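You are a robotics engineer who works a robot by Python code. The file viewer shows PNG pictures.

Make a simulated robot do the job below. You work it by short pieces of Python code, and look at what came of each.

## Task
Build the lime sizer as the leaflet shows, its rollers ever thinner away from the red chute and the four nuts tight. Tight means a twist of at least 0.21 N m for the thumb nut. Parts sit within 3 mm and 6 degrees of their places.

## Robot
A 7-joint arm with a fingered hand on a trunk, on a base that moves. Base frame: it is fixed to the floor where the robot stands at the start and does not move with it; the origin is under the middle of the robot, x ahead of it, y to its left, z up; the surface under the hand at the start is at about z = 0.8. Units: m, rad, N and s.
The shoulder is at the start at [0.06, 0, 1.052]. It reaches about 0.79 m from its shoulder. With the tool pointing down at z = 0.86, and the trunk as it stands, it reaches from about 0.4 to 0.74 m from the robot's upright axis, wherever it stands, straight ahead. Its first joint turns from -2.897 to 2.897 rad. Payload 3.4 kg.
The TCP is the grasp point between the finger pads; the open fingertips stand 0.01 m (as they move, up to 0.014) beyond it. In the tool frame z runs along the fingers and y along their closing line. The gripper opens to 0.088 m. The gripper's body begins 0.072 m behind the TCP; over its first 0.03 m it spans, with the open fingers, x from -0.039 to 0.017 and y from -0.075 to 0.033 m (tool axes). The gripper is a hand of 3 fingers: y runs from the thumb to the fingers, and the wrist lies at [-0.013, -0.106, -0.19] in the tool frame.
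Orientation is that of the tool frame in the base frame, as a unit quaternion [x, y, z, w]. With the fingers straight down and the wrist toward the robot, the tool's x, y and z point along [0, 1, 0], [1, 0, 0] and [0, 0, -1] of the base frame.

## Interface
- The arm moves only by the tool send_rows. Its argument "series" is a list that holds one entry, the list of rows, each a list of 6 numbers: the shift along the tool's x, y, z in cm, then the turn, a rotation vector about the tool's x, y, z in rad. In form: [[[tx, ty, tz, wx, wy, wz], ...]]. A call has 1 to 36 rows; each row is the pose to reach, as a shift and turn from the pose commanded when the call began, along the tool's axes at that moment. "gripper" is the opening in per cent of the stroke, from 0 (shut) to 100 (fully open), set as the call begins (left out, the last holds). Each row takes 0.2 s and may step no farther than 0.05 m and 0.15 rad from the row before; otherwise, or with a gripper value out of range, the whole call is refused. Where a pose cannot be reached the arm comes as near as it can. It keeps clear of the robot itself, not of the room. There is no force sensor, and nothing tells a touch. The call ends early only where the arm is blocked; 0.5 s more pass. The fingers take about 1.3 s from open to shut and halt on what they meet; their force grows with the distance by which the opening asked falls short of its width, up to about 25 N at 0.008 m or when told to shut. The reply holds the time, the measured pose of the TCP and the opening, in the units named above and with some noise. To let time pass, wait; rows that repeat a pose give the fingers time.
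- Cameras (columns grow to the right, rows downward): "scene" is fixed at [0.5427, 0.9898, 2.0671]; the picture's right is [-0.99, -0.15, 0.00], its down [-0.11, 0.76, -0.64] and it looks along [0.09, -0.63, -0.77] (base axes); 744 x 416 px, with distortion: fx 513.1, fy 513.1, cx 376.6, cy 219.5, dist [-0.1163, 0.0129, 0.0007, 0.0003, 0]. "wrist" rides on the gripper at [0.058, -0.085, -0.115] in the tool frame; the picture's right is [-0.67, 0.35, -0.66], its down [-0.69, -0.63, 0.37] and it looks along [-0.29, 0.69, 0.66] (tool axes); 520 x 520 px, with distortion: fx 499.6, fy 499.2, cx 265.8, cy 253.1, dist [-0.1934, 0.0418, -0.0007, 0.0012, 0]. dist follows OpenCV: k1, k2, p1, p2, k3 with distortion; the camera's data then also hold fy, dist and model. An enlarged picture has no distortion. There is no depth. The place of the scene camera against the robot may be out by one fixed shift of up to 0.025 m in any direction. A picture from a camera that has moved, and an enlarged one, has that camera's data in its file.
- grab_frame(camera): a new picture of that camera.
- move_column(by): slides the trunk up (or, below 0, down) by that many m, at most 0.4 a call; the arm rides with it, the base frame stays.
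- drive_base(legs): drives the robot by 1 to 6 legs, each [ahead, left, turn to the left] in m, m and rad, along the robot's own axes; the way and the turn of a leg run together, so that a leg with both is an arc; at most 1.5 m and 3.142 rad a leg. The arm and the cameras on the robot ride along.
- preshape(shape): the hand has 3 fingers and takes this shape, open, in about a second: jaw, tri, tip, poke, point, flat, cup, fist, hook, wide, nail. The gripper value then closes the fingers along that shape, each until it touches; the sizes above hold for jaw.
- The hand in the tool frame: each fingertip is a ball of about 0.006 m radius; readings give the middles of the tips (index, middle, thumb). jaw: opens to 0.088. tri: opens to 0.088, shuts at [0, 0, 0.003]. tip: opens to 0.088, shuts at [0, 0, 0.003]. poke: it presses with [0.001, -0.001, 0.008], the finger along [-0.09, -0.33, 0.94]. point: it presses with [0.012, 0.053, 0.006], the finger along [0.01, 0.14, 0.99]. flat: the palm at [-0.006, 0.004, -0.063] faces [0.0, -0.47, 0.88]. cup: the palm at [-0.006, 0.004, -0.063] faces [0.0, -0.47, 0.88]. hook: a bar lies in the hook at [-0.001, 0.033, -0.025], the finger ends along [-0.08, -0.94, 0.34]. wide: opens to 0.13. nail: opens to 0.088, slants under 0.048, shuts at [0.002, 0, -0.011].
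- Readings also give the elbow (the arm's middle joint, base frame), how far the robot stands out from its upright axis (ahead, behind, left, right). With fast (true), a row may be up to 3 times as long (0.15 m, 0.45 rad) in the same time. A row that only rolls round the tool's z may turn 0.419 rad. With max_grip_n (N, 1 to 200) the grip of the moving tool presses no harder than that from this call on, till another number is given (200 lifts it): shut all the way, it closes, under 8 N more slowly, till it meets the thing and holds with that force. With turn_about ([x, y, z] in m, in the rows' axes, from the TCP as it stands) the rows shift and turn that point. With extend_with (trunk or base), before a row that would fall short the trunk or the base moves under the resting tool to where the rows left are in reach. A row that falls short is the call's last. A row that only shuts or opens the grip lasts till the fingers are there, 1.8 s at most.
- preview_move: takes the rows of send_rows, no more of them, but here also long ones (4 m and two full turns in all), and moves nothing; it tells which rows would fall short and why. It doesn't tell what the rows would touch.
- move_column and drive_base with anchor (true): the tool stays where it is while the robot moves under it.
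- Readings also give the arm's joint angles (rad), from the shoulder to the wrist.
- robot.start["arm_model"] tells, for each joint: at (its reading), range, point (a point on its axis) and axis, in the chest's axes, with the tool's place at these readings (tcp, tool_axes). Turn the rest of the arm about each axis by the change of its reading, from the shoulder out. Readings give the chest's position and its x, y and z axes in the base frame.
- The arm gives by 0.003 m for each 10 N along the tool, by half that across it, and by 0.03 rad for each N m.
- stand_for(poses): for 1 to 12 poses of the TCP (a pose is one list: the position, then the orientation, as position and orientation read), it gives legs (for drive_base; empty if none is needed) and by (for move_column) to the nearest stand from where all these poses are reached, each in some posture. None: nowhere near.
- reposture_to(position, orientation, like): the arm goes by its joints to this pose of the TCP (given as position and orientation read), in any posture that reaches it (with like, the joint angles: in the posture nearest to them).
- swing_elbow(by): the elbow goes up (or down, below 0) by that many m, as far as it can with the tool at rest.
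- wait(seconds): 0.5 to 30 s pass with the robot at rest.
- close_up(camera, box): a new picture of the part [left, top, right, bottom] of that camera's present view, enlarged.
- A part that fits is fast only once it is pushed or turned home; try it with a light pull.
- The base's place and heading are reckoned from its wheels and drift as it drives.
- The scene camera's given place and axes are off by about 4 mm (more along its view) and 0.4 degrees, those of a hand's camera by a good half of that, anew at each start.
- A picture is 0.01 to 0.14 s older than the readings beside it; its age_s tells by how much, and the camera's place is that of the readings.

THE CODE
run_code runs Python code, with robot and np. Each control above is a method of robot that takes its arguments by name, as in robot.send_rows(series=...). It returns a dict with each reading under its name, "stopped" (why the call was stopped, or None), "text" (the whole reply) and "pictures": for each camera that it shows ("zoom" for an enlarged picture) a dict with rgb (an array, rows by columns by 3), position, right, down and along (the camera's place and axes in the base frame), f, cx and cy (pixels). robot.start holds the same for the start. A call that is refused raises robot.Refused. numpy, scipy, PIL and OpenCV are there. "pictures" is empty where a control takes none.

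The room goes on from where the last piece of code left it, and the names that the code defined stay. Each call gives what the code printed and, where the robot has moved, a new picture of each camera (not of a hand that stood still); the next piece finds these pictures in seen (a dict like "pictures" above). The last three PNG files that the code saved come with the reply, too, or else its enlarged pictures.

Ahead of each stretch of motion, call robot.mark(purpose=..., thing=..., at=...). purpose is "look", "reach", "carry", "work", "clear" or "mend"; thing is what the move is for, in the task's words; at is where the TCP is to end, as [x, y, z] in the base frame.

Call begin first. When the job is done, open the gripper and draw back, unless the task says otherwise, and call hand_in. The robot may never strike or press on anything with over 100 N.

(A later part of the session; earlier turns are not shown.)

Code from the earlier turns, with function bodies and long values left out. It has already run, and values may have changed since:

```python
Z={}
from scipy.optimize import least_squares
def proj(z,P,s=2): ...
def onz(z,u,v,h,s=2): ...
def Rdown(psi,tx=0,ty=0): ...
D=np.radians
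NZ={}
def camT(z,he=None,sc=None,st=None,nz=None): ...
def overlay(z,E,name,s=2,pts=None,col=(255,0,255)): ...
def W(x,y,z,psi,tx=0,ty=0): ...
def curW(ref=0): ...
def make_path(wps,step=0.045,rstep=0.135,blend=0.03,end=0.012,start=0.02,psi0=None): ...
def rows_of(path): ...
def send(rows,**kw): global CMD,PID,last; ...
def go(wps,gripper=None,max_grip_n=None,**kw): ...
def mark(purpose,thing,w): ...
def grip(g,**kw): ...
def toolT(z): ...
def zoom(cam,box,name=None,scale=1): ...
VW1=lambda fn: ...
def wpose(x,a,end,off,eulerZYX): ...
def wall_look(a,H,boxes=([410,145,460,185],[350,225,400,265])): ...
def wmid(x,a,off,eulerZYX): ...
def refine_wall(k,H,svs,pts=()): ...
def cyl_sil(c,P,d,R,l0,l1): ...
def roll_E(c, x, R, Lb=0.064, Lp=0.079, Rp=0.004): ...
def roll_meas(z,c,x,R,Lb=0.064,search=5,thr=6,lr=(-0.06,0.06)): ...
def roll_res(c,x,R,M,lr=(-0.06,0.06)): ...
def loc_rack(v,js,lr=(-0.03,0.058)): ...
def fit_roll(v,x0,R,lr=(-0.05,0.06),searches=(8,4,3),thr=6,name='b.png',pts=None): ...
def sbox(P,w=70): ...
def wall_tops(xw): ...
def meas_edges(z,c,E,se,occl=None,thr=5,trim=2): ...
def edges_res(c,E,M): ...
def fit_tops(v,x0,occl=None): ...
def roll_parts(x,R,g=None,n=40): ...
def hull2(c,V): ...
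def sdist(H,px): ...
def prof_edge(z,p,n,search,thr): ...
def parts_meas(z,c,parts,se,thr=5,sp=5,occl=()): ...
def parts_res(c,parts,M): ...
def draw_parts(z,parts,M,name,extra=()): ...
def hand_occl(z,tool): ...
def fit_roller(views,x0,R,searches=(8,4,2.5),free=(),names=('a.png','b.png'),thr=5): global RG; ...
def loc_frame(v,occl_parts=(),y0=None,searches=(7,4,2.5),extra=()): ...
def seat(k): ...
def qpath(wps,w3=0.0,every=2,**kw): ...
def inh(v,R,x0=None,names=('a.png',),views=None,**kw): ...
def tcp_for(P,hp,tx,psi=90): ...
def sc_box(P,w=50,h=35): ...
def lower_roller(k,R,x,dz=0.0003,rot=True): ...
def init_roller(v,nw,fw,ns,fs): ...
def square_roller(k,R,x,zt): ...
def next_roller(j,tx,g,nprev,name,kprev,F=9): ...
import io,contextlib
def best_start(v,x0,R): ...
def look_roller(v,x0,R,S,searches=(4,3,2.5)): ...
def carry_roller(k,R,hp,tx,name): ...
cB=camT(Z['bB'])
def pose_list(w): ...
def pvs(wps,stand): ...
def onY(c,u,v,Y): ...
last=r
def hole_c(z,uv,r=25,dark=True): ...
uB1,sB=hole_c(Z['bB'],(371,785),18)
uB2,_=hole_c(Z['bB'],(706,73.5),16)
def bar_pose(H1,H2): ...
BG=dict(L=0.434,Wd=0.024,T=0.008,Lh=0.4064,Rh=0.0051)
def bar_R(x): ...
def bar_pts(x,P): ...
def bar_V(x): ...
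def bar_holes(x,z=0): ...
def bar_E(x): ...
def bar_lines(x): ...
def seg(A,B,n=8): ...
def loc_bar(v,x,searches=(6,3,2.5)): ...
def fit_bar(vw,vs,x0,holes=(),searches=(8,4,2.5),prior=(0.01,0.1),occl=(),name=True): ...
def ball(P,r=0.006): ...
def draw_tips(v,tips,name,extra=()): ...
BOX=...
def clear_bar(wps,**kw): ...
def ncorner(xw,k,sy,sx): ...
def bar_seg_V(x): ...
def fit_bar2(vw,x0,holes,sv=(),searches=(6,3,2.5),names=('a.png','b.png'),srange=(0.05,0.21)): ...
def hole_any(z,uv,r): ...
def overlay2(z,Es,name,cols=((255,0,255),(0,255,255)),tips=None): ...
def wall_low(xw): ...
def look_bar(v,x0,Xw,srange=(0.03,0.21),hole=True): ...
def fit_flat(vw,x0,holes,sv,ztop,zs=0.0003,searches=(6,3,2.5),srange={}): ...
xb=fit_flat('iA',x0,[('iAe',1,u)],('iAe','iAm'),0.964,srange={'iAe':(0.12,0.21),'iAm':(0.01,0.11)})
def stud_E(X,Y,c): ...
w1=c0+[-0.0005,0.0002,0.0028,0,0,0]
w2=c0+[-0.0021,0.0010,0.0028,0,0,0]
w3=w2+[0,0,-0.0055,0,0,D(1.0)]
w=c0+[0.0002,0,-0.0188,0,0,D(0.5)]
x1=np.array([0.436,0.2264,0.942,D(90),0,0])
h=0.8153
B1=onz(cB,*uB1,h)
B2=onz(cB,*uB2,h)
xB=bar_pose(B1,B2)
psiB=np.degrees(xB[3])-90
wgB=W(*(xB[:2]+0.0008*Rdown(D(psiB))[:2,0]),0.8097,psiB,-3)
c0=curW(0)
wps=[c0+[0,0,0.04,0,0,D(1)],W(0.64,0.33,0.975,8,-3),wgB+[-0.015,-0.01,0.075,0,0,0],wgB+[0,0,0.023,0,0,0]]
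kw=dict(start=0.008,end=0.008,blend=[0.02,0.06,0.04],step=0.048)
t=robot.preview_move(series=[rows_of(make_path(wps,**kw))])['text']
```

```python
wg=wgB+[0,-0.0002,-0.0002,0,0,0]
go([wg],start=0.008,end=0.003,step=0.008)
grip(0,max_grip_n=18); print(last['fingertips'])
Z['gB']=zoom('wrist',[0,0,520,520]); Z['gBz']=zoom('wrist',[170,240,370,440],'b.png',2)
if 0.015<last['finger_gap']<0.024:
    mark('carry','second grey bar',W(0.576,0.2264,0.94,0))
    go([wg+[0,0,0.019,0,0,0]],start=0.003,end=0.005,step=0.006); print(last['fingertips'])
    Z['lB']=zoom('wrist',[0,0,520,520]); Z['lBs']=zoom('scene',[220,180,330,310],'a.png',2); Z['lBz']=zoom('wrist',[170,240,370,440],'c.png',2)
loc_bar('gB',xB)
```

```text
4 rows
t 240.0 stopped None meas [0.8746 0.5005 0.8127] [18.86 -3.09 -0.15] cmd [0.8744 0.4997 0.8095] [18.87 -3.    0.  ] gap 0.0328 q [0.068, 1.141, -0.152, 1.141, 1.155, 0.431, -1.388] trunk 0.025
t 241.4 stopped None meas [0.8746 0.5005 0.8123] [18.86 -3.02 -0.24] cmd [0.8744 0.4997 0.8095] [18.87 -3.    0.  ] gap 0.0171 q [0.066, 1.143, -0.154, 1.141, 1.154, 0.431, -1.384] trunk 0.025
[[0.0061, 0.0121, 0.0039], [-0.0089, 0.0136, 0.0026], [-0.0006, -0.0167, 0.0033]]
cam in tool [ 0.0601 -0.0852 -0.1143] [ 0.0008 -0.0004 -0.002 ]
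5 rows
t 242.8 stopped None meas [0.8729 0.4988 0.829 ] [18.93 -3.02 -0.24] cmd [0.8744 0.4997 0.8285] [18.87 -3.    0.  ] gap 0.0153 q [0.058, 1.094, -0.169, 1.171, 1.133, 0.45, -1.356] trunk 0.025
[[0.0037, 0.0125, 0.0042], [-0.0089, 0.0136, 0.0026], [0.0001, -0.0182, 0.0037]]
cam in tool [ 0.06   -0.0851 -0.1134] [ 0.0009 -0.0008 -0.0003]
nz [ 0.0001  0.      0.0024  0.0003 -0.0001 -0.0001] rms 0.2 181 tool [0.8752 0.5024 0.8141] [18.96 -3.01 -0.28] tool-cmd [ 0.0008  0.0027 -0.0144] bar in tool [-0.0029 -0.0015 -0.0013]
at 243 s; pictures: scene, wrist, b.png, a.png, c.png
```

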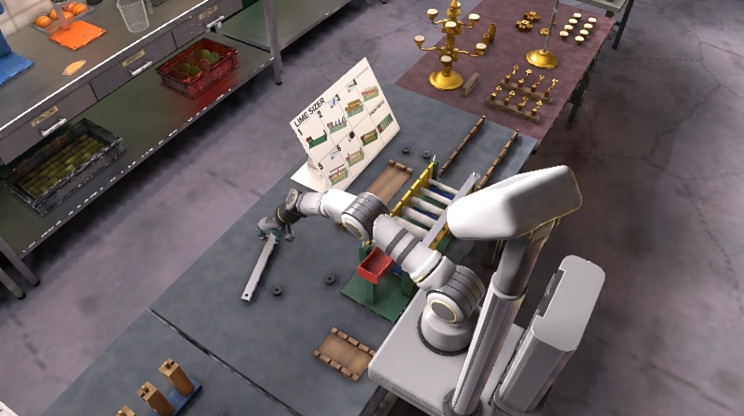

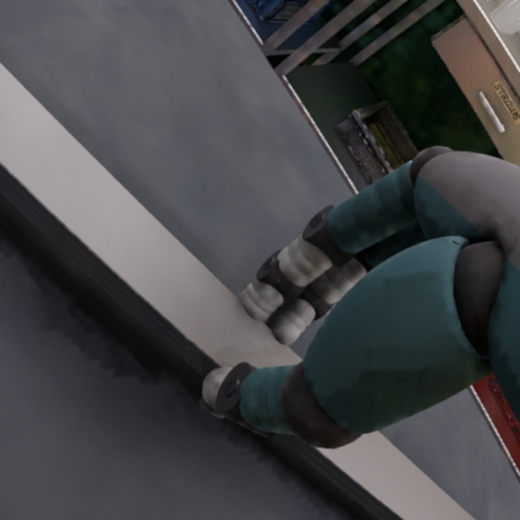

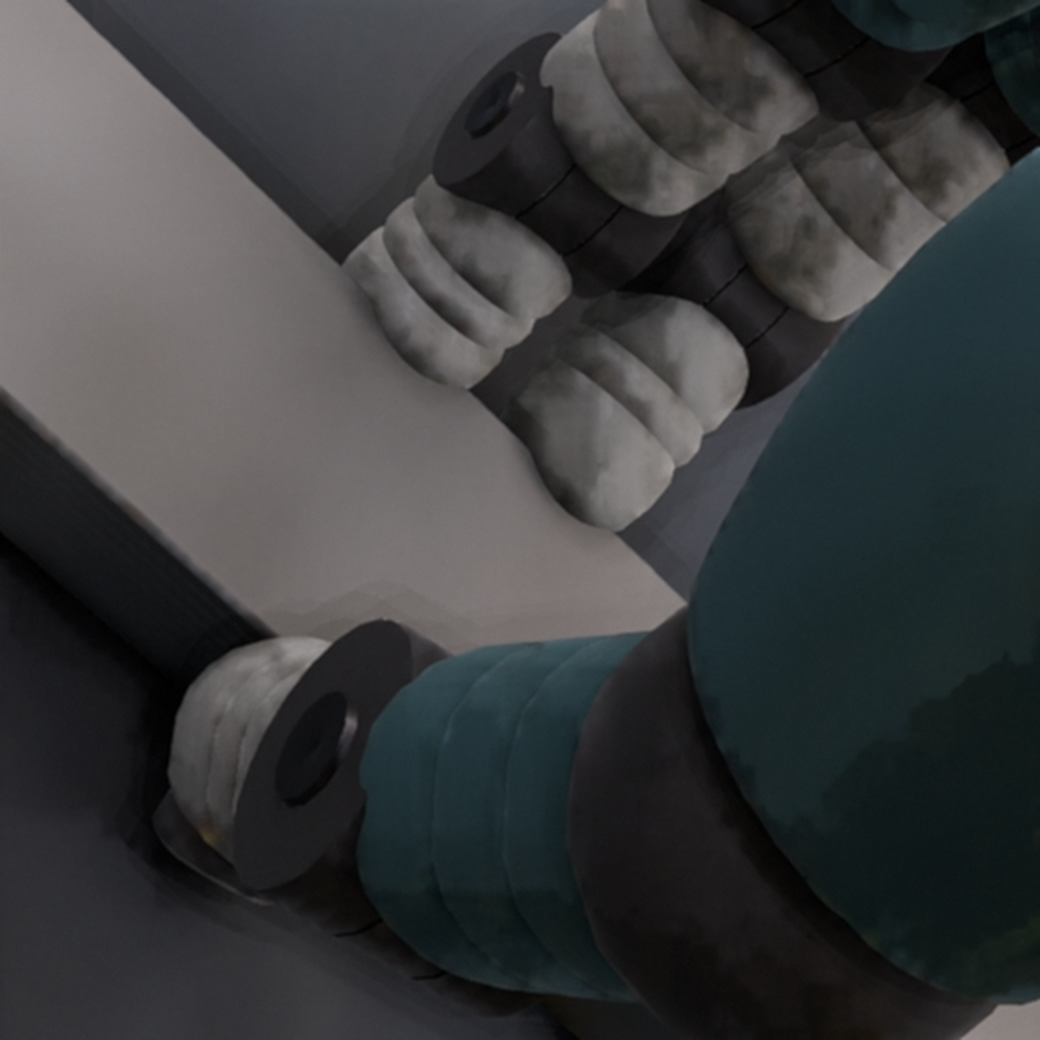

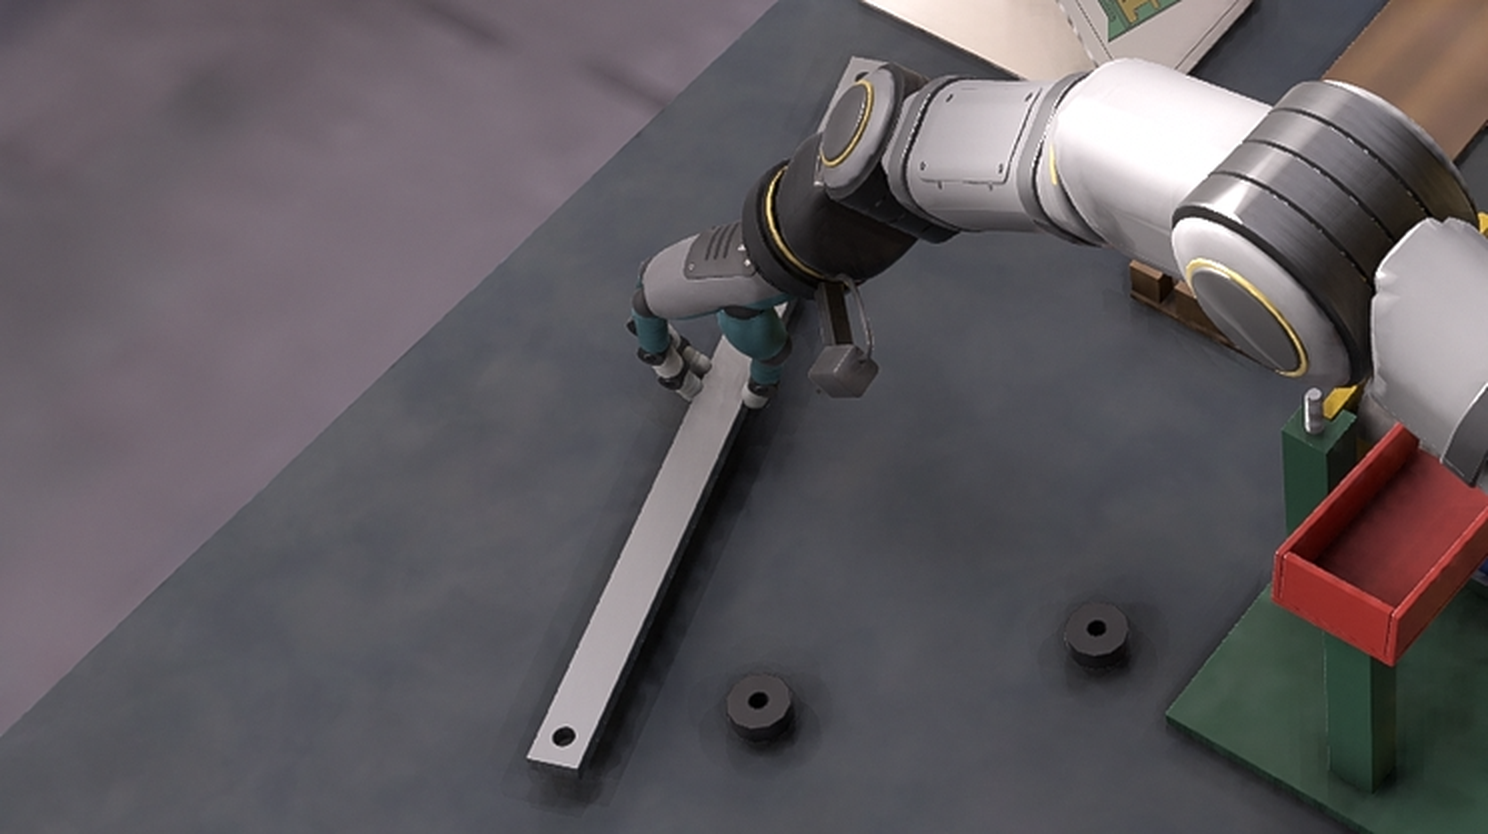

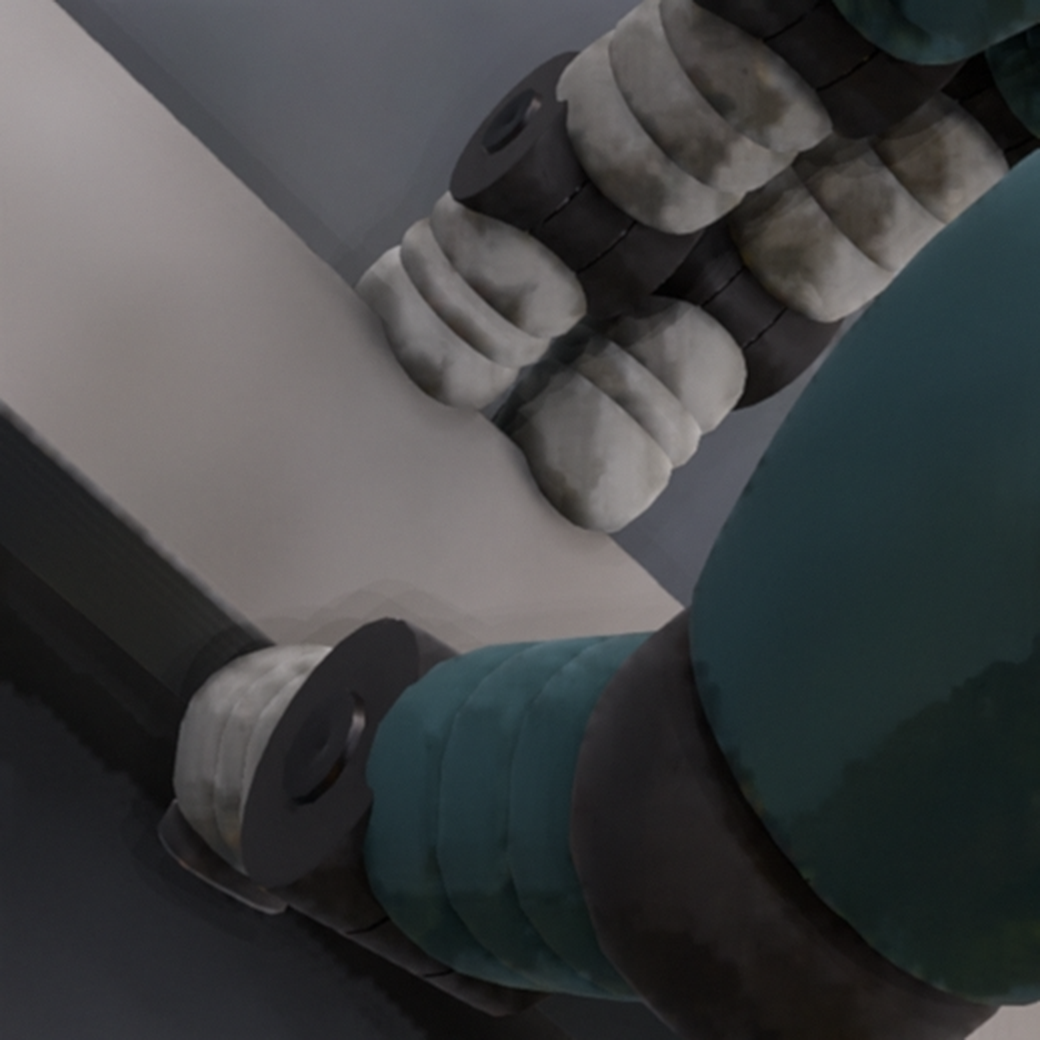

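```python
BG['Wd']=0.0237
loc_bar('gB',xB)
u=hole_c(Z['lBs'],(563,736),18)[0]
NZ[Z['lB']['pid']]=NZ[Z['gB']['pid']]*0.5
xb=fit_bar2('lB',xB+[0,0,0.016,0,0,0],[('lBs',1,u)],sv=('lBs',),srange=(0.03,0.21))
BOX['barA']=([0.424,0.01,0.8],[0.448,0.445,0.942]); BOX['chute']=([0.474,0.408,0.8],[0.538,0.47,0.969]); BOX['chute2']=([0.474,0.47,0.8],[0.538,0.525,0.979])
wps=[W(0.86,0.50,0.88,18.5,-3),W(0.71,0.44,0.985,8,-3),W(0.61,0.26,0.99,0.5,-3),W(0.5755,0.2264,0.976,0,-3,-1)]
kw=dict(start=0.008,end=0.007,blend=[0.04,0.06,0.025],step=0.04,rstep=0.10)
clear_bar(wps,**kw); qpath(wps,every=4,**kw)
```

```text
nz [ 0.0012  0.0002  0.0011  0.0001  0.     -0.0003] rms 0.12 179 tool [0.8763 0.5026 0.8128] [18.95 -3.   -0.29] tool-cmd [ 0.0019  0.0029 -0.0157] bar in tool [-0.0028 -0.0025 -0.0027]
bar [0.8678 0.5015 0.8389] [110.12   1.29   0.6 ] rms 0.52 79 sd [0.0029 0.0044 0.0026 0.0147 0.0351 0.0181] in hand [ 0.0026 -0.0052 -0.0113] [ 0.9995 -0.0184 -0.0271]
holes (underside) [[0.7979 0.6921 0.8355]
 [0.9374 0.3112 0.8264]]
{'chute': np.float64(0.026), 'leaf': np.float64(0.0), 'shoulder': np.float64(0.204), 'platform': np.float64(0.181), 'frame': np.float64(0.034), 'holder': np.float64(0.16), 'stud0': np.float64(0.125), 'stud1': np.float64(0.018), 'stud2': np.float64(0.124), 'stud3': np.float64(0.01), 'barA': np.float64(0.118), 'chute2': np.float64(0.037)}
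[0.872 0.5   0.836] [19. -3.  0.] [ 0.16  1.06  0.    1.19  0.9   0.39 -1.25] 
[0.812 0.481 0.914] [15. -3.  0.] [ 0.21  0.67  0.    1.61  0.96  0.36 -1.29] 
[0.695 0.409 0.984] [ 7. -3.  0.] [ 0.44  0.2   0.    2.06  0.96  0.42 -1.35] 
[0.617 0.273 0.989] [ 1. -3. -0.] [ 0.86  0.23  0.    2.01  0.96  0.65 -1.59] 
[0.576 0.226 0.976] [ 0. -3. -1.] [ 1.02  0.28  0.    1.98  0.98  0.71 -1.74]
at 243 s; pictures: a.png, b.png
```

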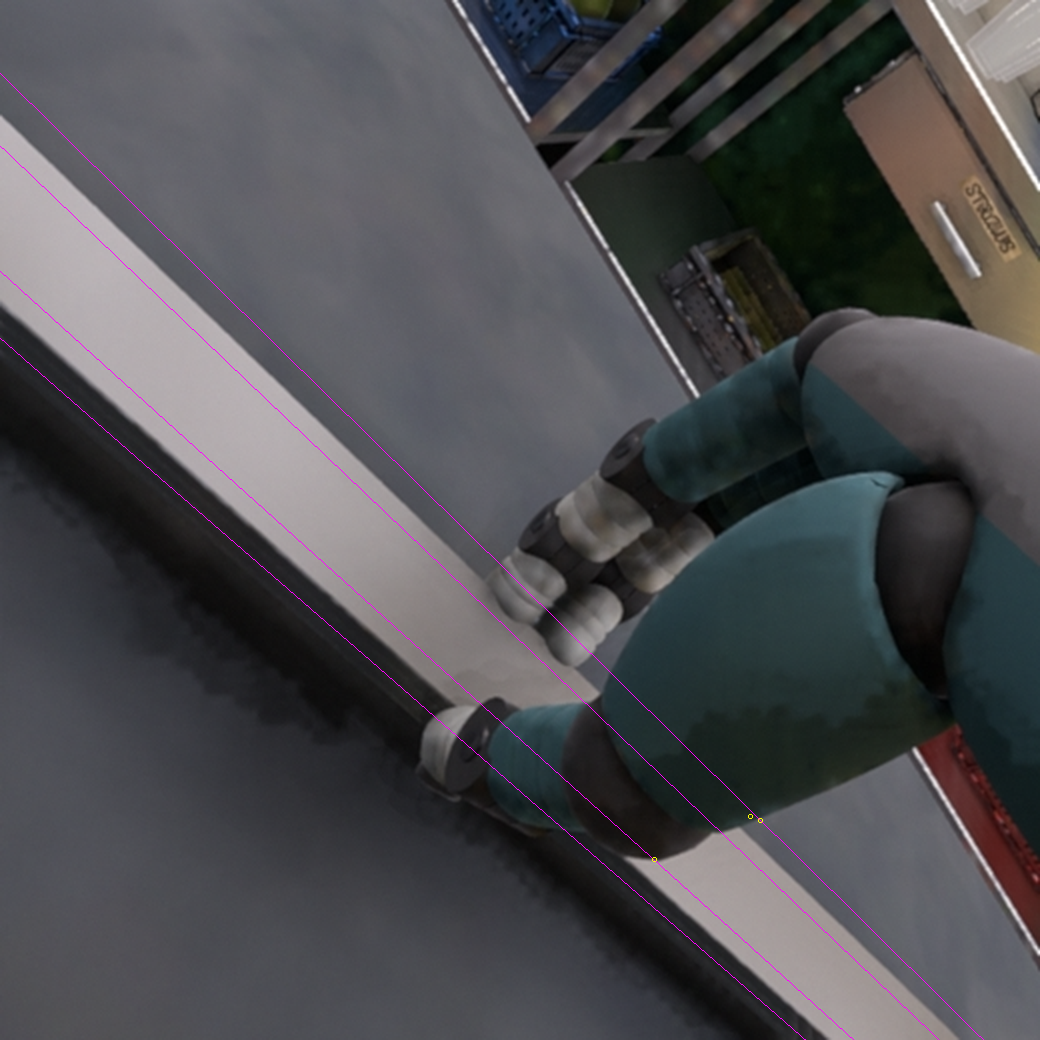

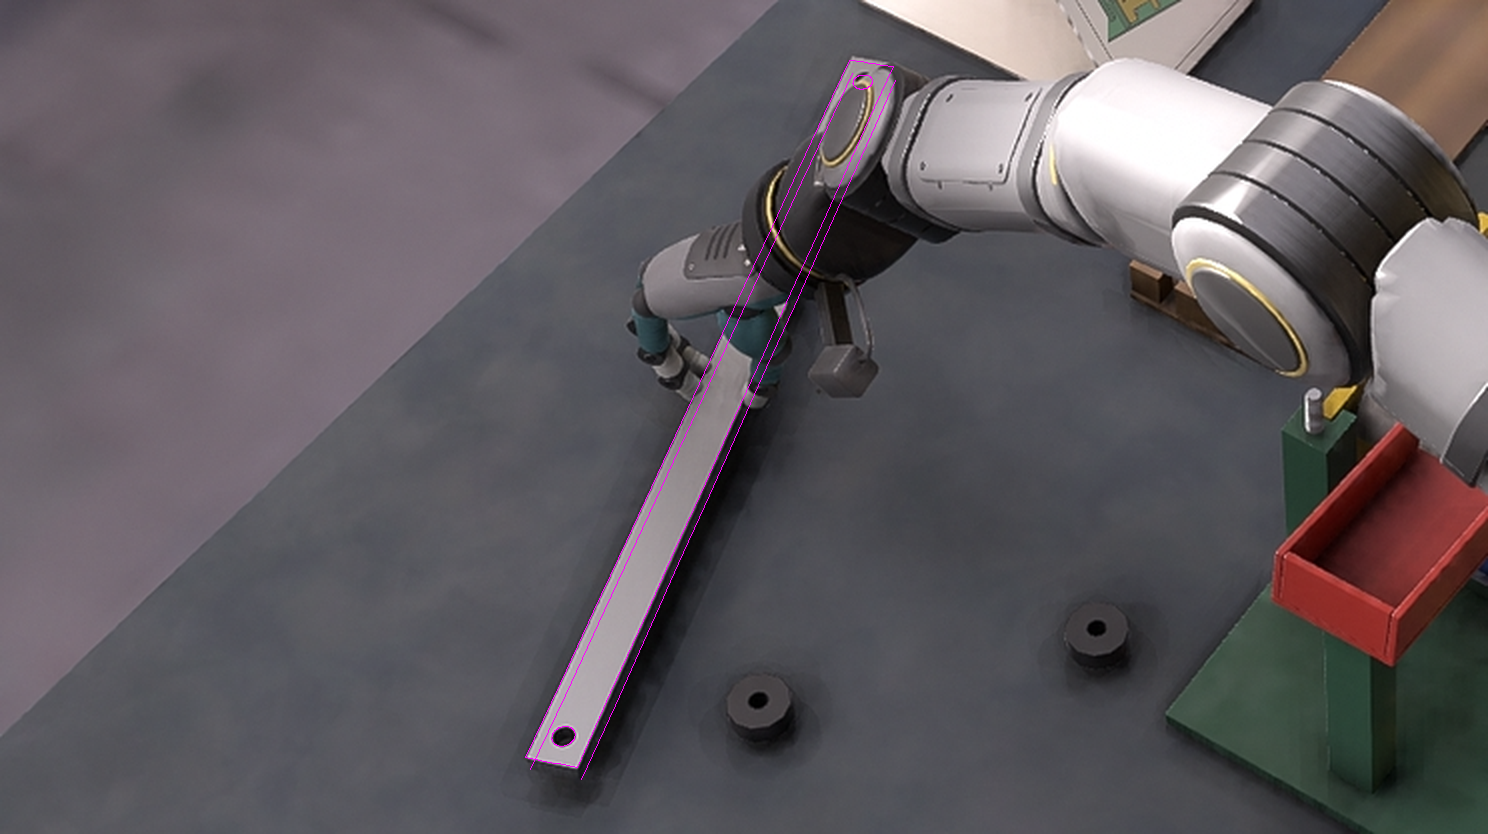

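```python
def bar_from_hand(v,hp,hd=(1,0,0),roll=0):
    p,R=toolT(Z[v]); d=R@np.array(hd); return np.r_[p+R@np.array(hp),np.arctan2(d[1],d[0]),np.arcsin(d[2]),roll]
x0=bar_from_hand('lB',[-0.002,-0.0025,-0.0027])
with contextlib.redirect_stdout(io.StringIO()): x0=fit_bar('lB',None,x0,searches=(10,5,3),prior=(0.002,0.05),name=False)
xb=fit_bar2('lB',x0,[('lBs',1,u)],sv=('lBs',),srange=(0.03,0.21),searches=(4,3,2.5))
wps=[W(0.855,0.505,0.875,17,-3),W(0.69,0.49,0.985,2,-3),W(0.62,0.27,0.995,0,-3),W(0.5755,0.2264,0.978,-0.5,-3,-1)]
clear_bar(wps,**kw); qpath(wps,every=4,**kw)
```

```text
bar [0.873  0.497  0.8295] [109.64   0.72  -0.42] rms 0.22 257 sd [0.0006 0.0004 0.0007 0.0034 0.0039 0.0085] in hand [-0.0034 -0.0023 -0.0017] [ 0.9998 -0.0105 -0.0168]
holes (underside) [[0.8048 0.6882 0.8241]
 [0.9412 0.306  0.819 ]]
{'chute': np.float64(0.028), 'leaf': np.float64(0.032), 'shoulder': np.float64(0.206), 'platform': np.float64(0.183), 'frame': np.float64(0.036), 'holder': np.float64(0.16), 'stud0': np.float64(0.123), 'stud1': np.float64(0.02), 'stud2': np.float64(0.126), 'stud3': np.float64(0.012), 'barA': np.float64(0.119), 'chute2': np.float64(0.039)}
[0.871 0.5   0.836] [19. -3.  0.] [ 0.16  1.06  0.    1.2   0.91  0.38 -1.25] 
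[0.803 0.5   0.91 ] [12. -3.  0.] [ 0.16  0.63  0.    1.69  1.01  0.27 -1.28] 
[0.682 0.456 0.985] [ 2. -3.  0.] [ 0.3   0.09  0.    2.2   0.88  0.27 -1.11] 
[0.632 0.308 0.993] [ 0. -3.  0.] [ 0.76  0.17  0.    2.07  0.96  0.57 -1.5 ] 
[0.58  0.231 0.98 ] [-0. -3. -1.] [ 1.    0.27  0.    1.99  0.97  0.7  -1.71] 
[0.576 0.226 0.978] [-0. -3. -1.] [ 1.02  0.28  0.    1.99  0.98  0.7  -1.73]
at 243 s; pictures: a.png, b.png
```

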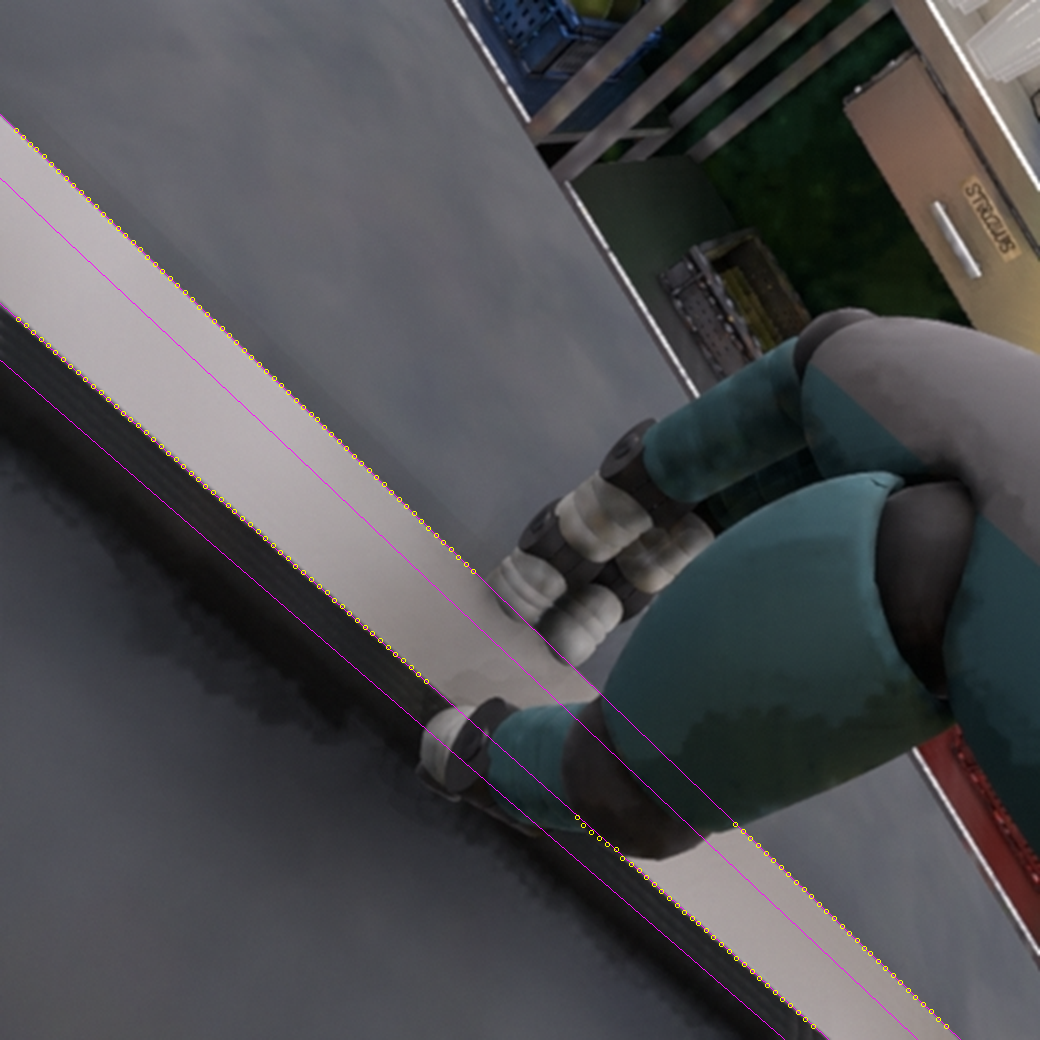

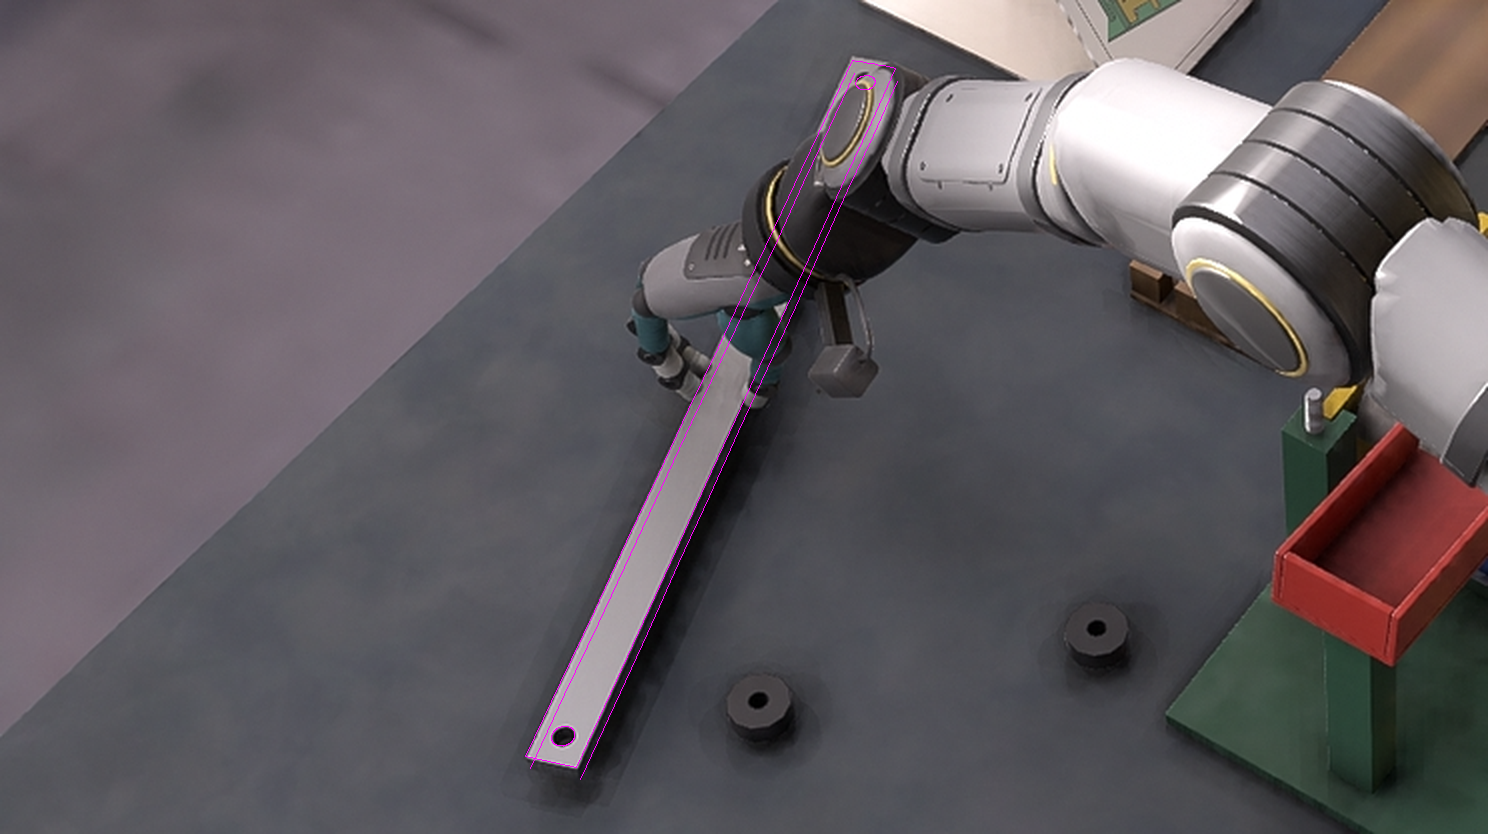

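```python
wps=[W(0.855,0.505,0.875,17,-3),W(0.695,0.485,0.985,2,-3),W(0.62,0.27,0.995,0,-3,-0.5),W(0.577,0.228,0.978,-0.6,-3,-1.3)]
t=robot.preview_move(series=[rows_of(make_path(wps,**kw))])['text']; print(t)
if 'every row is in reach' in t:
    go(wps,**kw); print(last['fingertips'])
    x0=np.array([0.576,0.2264,0.980,D(90),0,0])
    look_bar('hB',x0,0.576); Z['hBs']=zoom('scene',[330,150,520,300],'c.png',2)
```

```text
every row is in reach
fingertips at the last pose, as now bent (base frame): [[0.628, -0.044, 0.974], [0.624, -0.057, 0.976], [0.599, -0.035, 0.974]]
18 rows
t 247.6 stopped None meas [0.5764 0.2282 0.9781] [-0.49 -2.86 -1.26] cmd [0.577 0.228 0.978] [-0.6 -3.  -1.3] gap 0.016 q [0.419, 0.332, -0.654, 1.991, 1.182, 0.827, -1.826] trunk 0.025
[[0.0037, 0.0125, 0.0042], [-0.0097, 0.0149, 0.0038], [-0.0017, -0.0172, 0.0024]]
cam in tool [ 0.0591 -0.085  -0.1131] [-0.0001  0.0006  0.0001]
nz [-0.0002  0.0003  0.0019 -0.0007  0.      0.0004] rms 0.53 89 tool [0.5775 0.229  0.9782] [-0.49 -2.89 -1.32] tool-cmd [0.0005 0.001  0.0002]
at 248 s; pictures: scene, wrist, a.png, b.png, c.png
```

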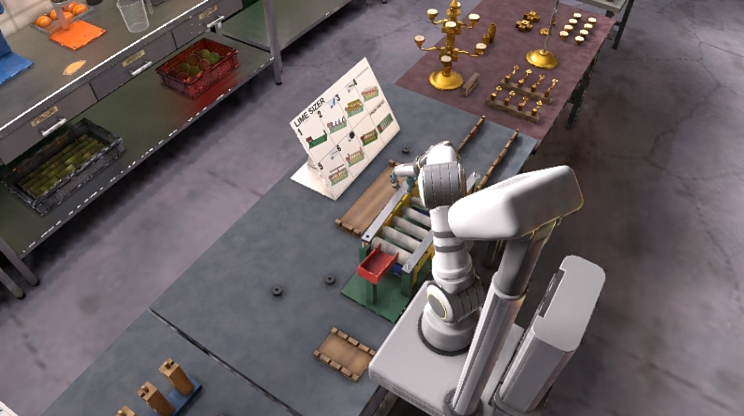

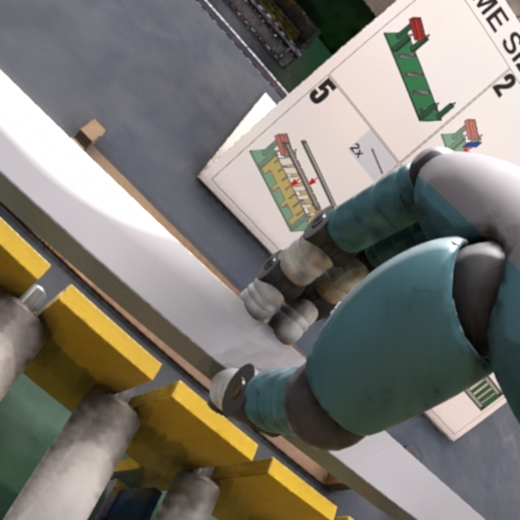

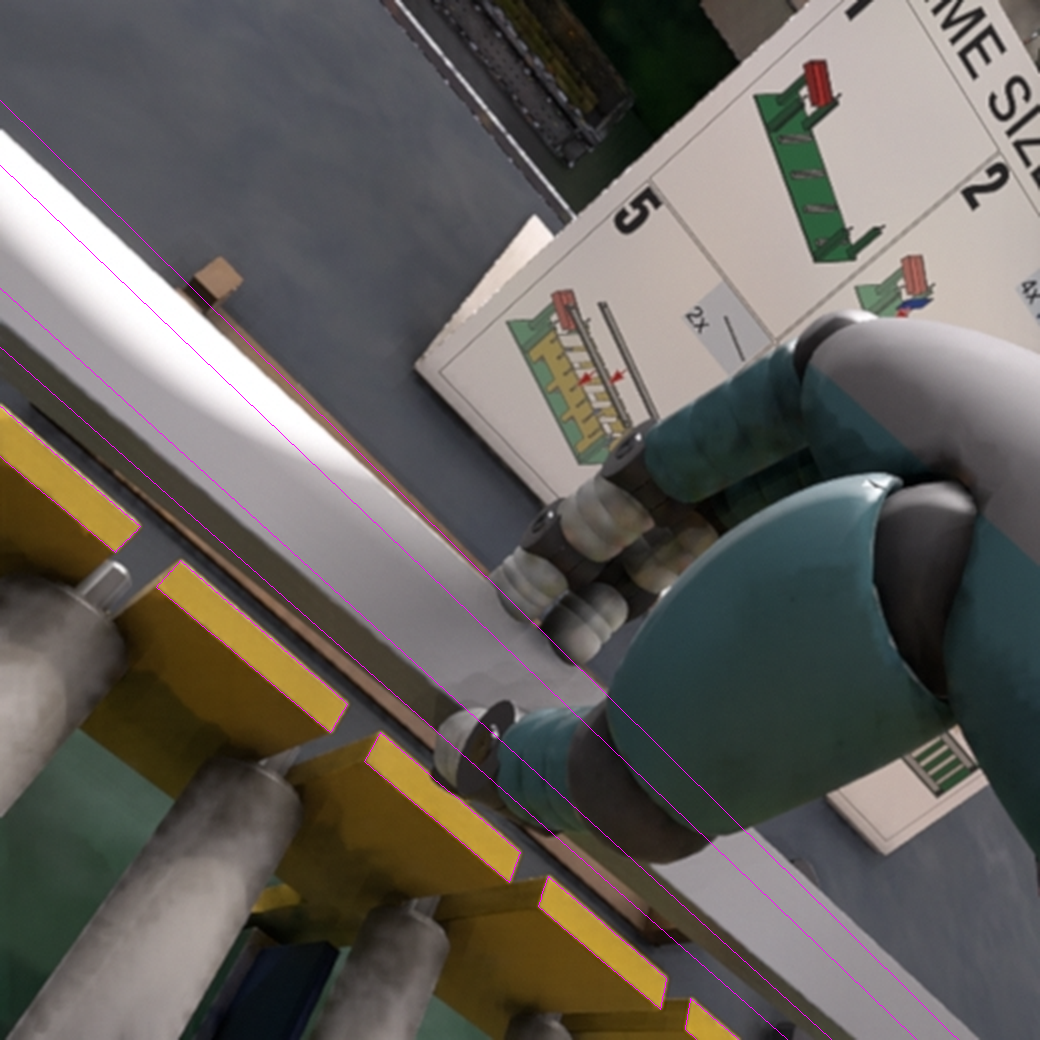

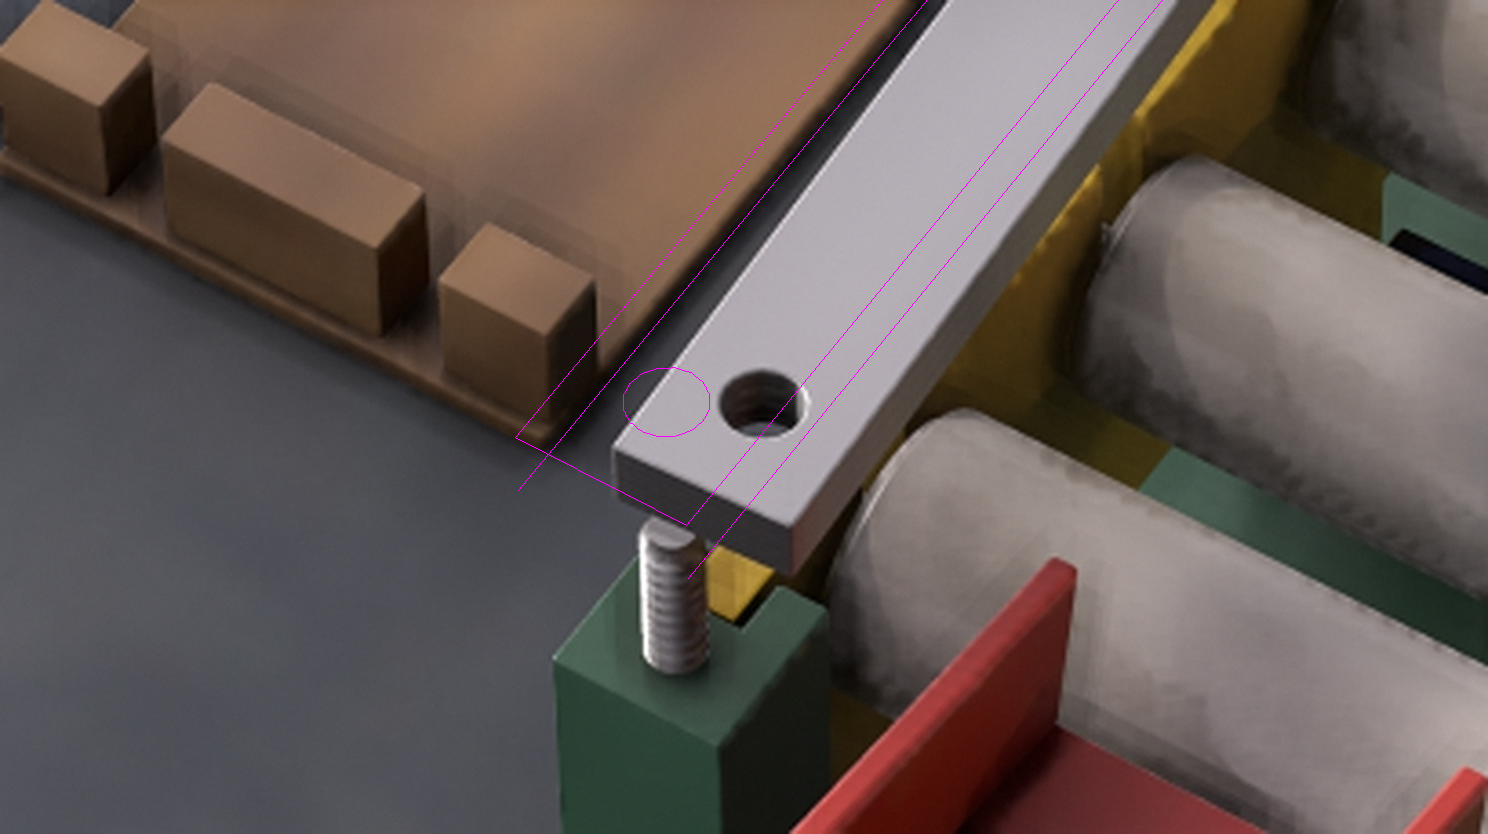

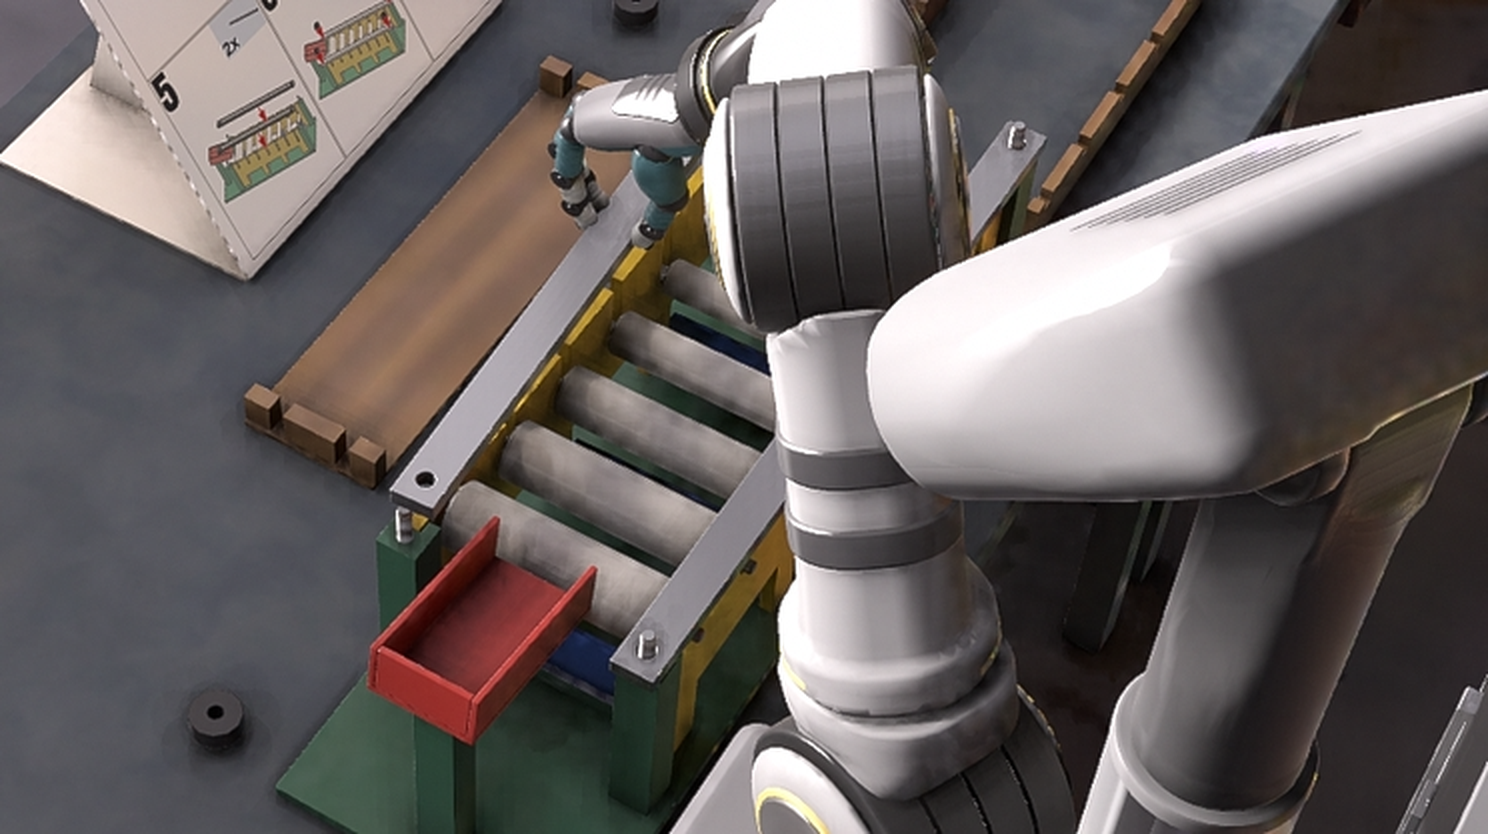

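```python
def fit_bar3(vw,x0,holes,srange,hprior=None,zprior=None,searches=(5,3,2.5)):
    z=Z[vw]; c=camT(z); x0=np.array(x0,float); x=x0.copy(); p,R=toolT(z)
    def Ef(y):
        V=bar_V(y); L=bar_lines(y); k=0 if np.linalg.norm(V[0]-c['position'])<np.linalg.norm(V[2]-c['position']) else 2
        return [s for e in L+[(V[k+1],V[k+5])] for s in seg(*e)]
    def Es(y,v): a,b_=srange[v]; return [tuple(bar_pts(y,np.array([[a,b*BG['Wd']/2,zz],[b_,b*BG['Wd']/2,zz]]))) for b,zz in((1,0),(-1,0),(1,-BG['T']))]
    for se in searches:
        M=meas_edges(z,c,Ef(x),se,thr=6); MS={v:meas_edges(Z[v],camT(Z[v]),Es(x,v),se,thr=6) for v in srange}
        def f(y):
            H=bar_holes(y); r=[edges_res(c,Ef(y),M)*0.7]+[edges_res(camT(Z[v]),Es(y,v),m)*min(1,2500/Z[v]['f']) for v,m in MS.items()]+[(proj(camT(Z[v]),H[0 if s>0 else 1])[0]-uv)/(0.5*Z[v]['f']/2000) for v,s,uv in holes]+[(y-x0)/np.r_[[0.01]*3,[0.1]*2,0.03]]
            if hprior is not None: r.append((R.T@(y[:3]-p)-hprior[0])/hprior[1])
            if zprior is not None: r.append((H[:,2]-zprior[0])/zprior[1])
            return np.concatenate(r)
        s=least_squares(f,x,x_scale=1e-3,loss='soft_l1'); x=s.x
    print('bar',x[:3],np.degrees(x[3:]).round(2),'rms',np.sqrt(np.mean(s.fun**2)).round(2),'sd',np.sqrt(np.diag(np.linalg.inv(s.jac.T@s.jac))),'in hand',R.T@(x[:3]-p),R.T@bar_R(x)[:,0]); print(bar_holes(x))
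    overlay(z,bar_E(x),'a.png',pts=[(q+0.5)*2-0.5 for i,px in M for q in px])
    for v,nm in zip(srange,('b.png','c.png')): overlay(Z[v],bar_E(x),nm,pts=[(q+0.5)*2-0.5 for i,px in MS[v] for q in px])
    return x
u=hole_any(Z['hBe'],(764,403),(44,34)); H=onz(camT(Z['hBe']),*u,0.980); print(u,H)
x0=np.array([0.5762,H[1]-0.2029,0.980,np.arctan2(0.2029,H[0]-0.5762),0,0])
xb=fit_bar3('hB',x0,[('hBe',1,u)],{'hBe':(0.13,0.21),'hBm':(0.015,0.11)},searches=(8,4,3,2.5))
xb2=fit_bar3('hB',xb,[('hBe',1,u)],{'hBe':(0.13,0.21),'hBm':(0.015,0.11)},hprior=(np.array([-0.0025,-0.0018,-0.002]),np.array([0.0012,0.0007,0.0007])),searches=(3,2.5))
```

```text
[761.4673 403.7068] [0.5666 0.4236 0.98  ]
bar [0.5754 0.2249 0.9807] [93.26  1.5   0.45] rms 0.23 sd [0.0002 0.0004 0.0003 0.0017 0.0025 0.0054] in hand [-0.0042 -0.0019 -0.0025] [ 0.9966 -0.0633 -0.0523]
[[0.5639 0.4274 0.986 ]
 [0.587  0.0224 0.9754]]
bar [0.5755 0.225  0.9806] [93.29  1.55  0.43] rms 0.25 sd [0.0002 0.0004 0.0003 0.0016 0.0024 0.0053] in hand [-0.0041 -0.0019 -0.0024] [ 0.9965 -0.0638 -0.0532]
[[0.5639 0.4275 0.9861]
 [0.5871 0.0225 0.9751]]
at 248 s; pictures: a.png, b.png, c.png
```

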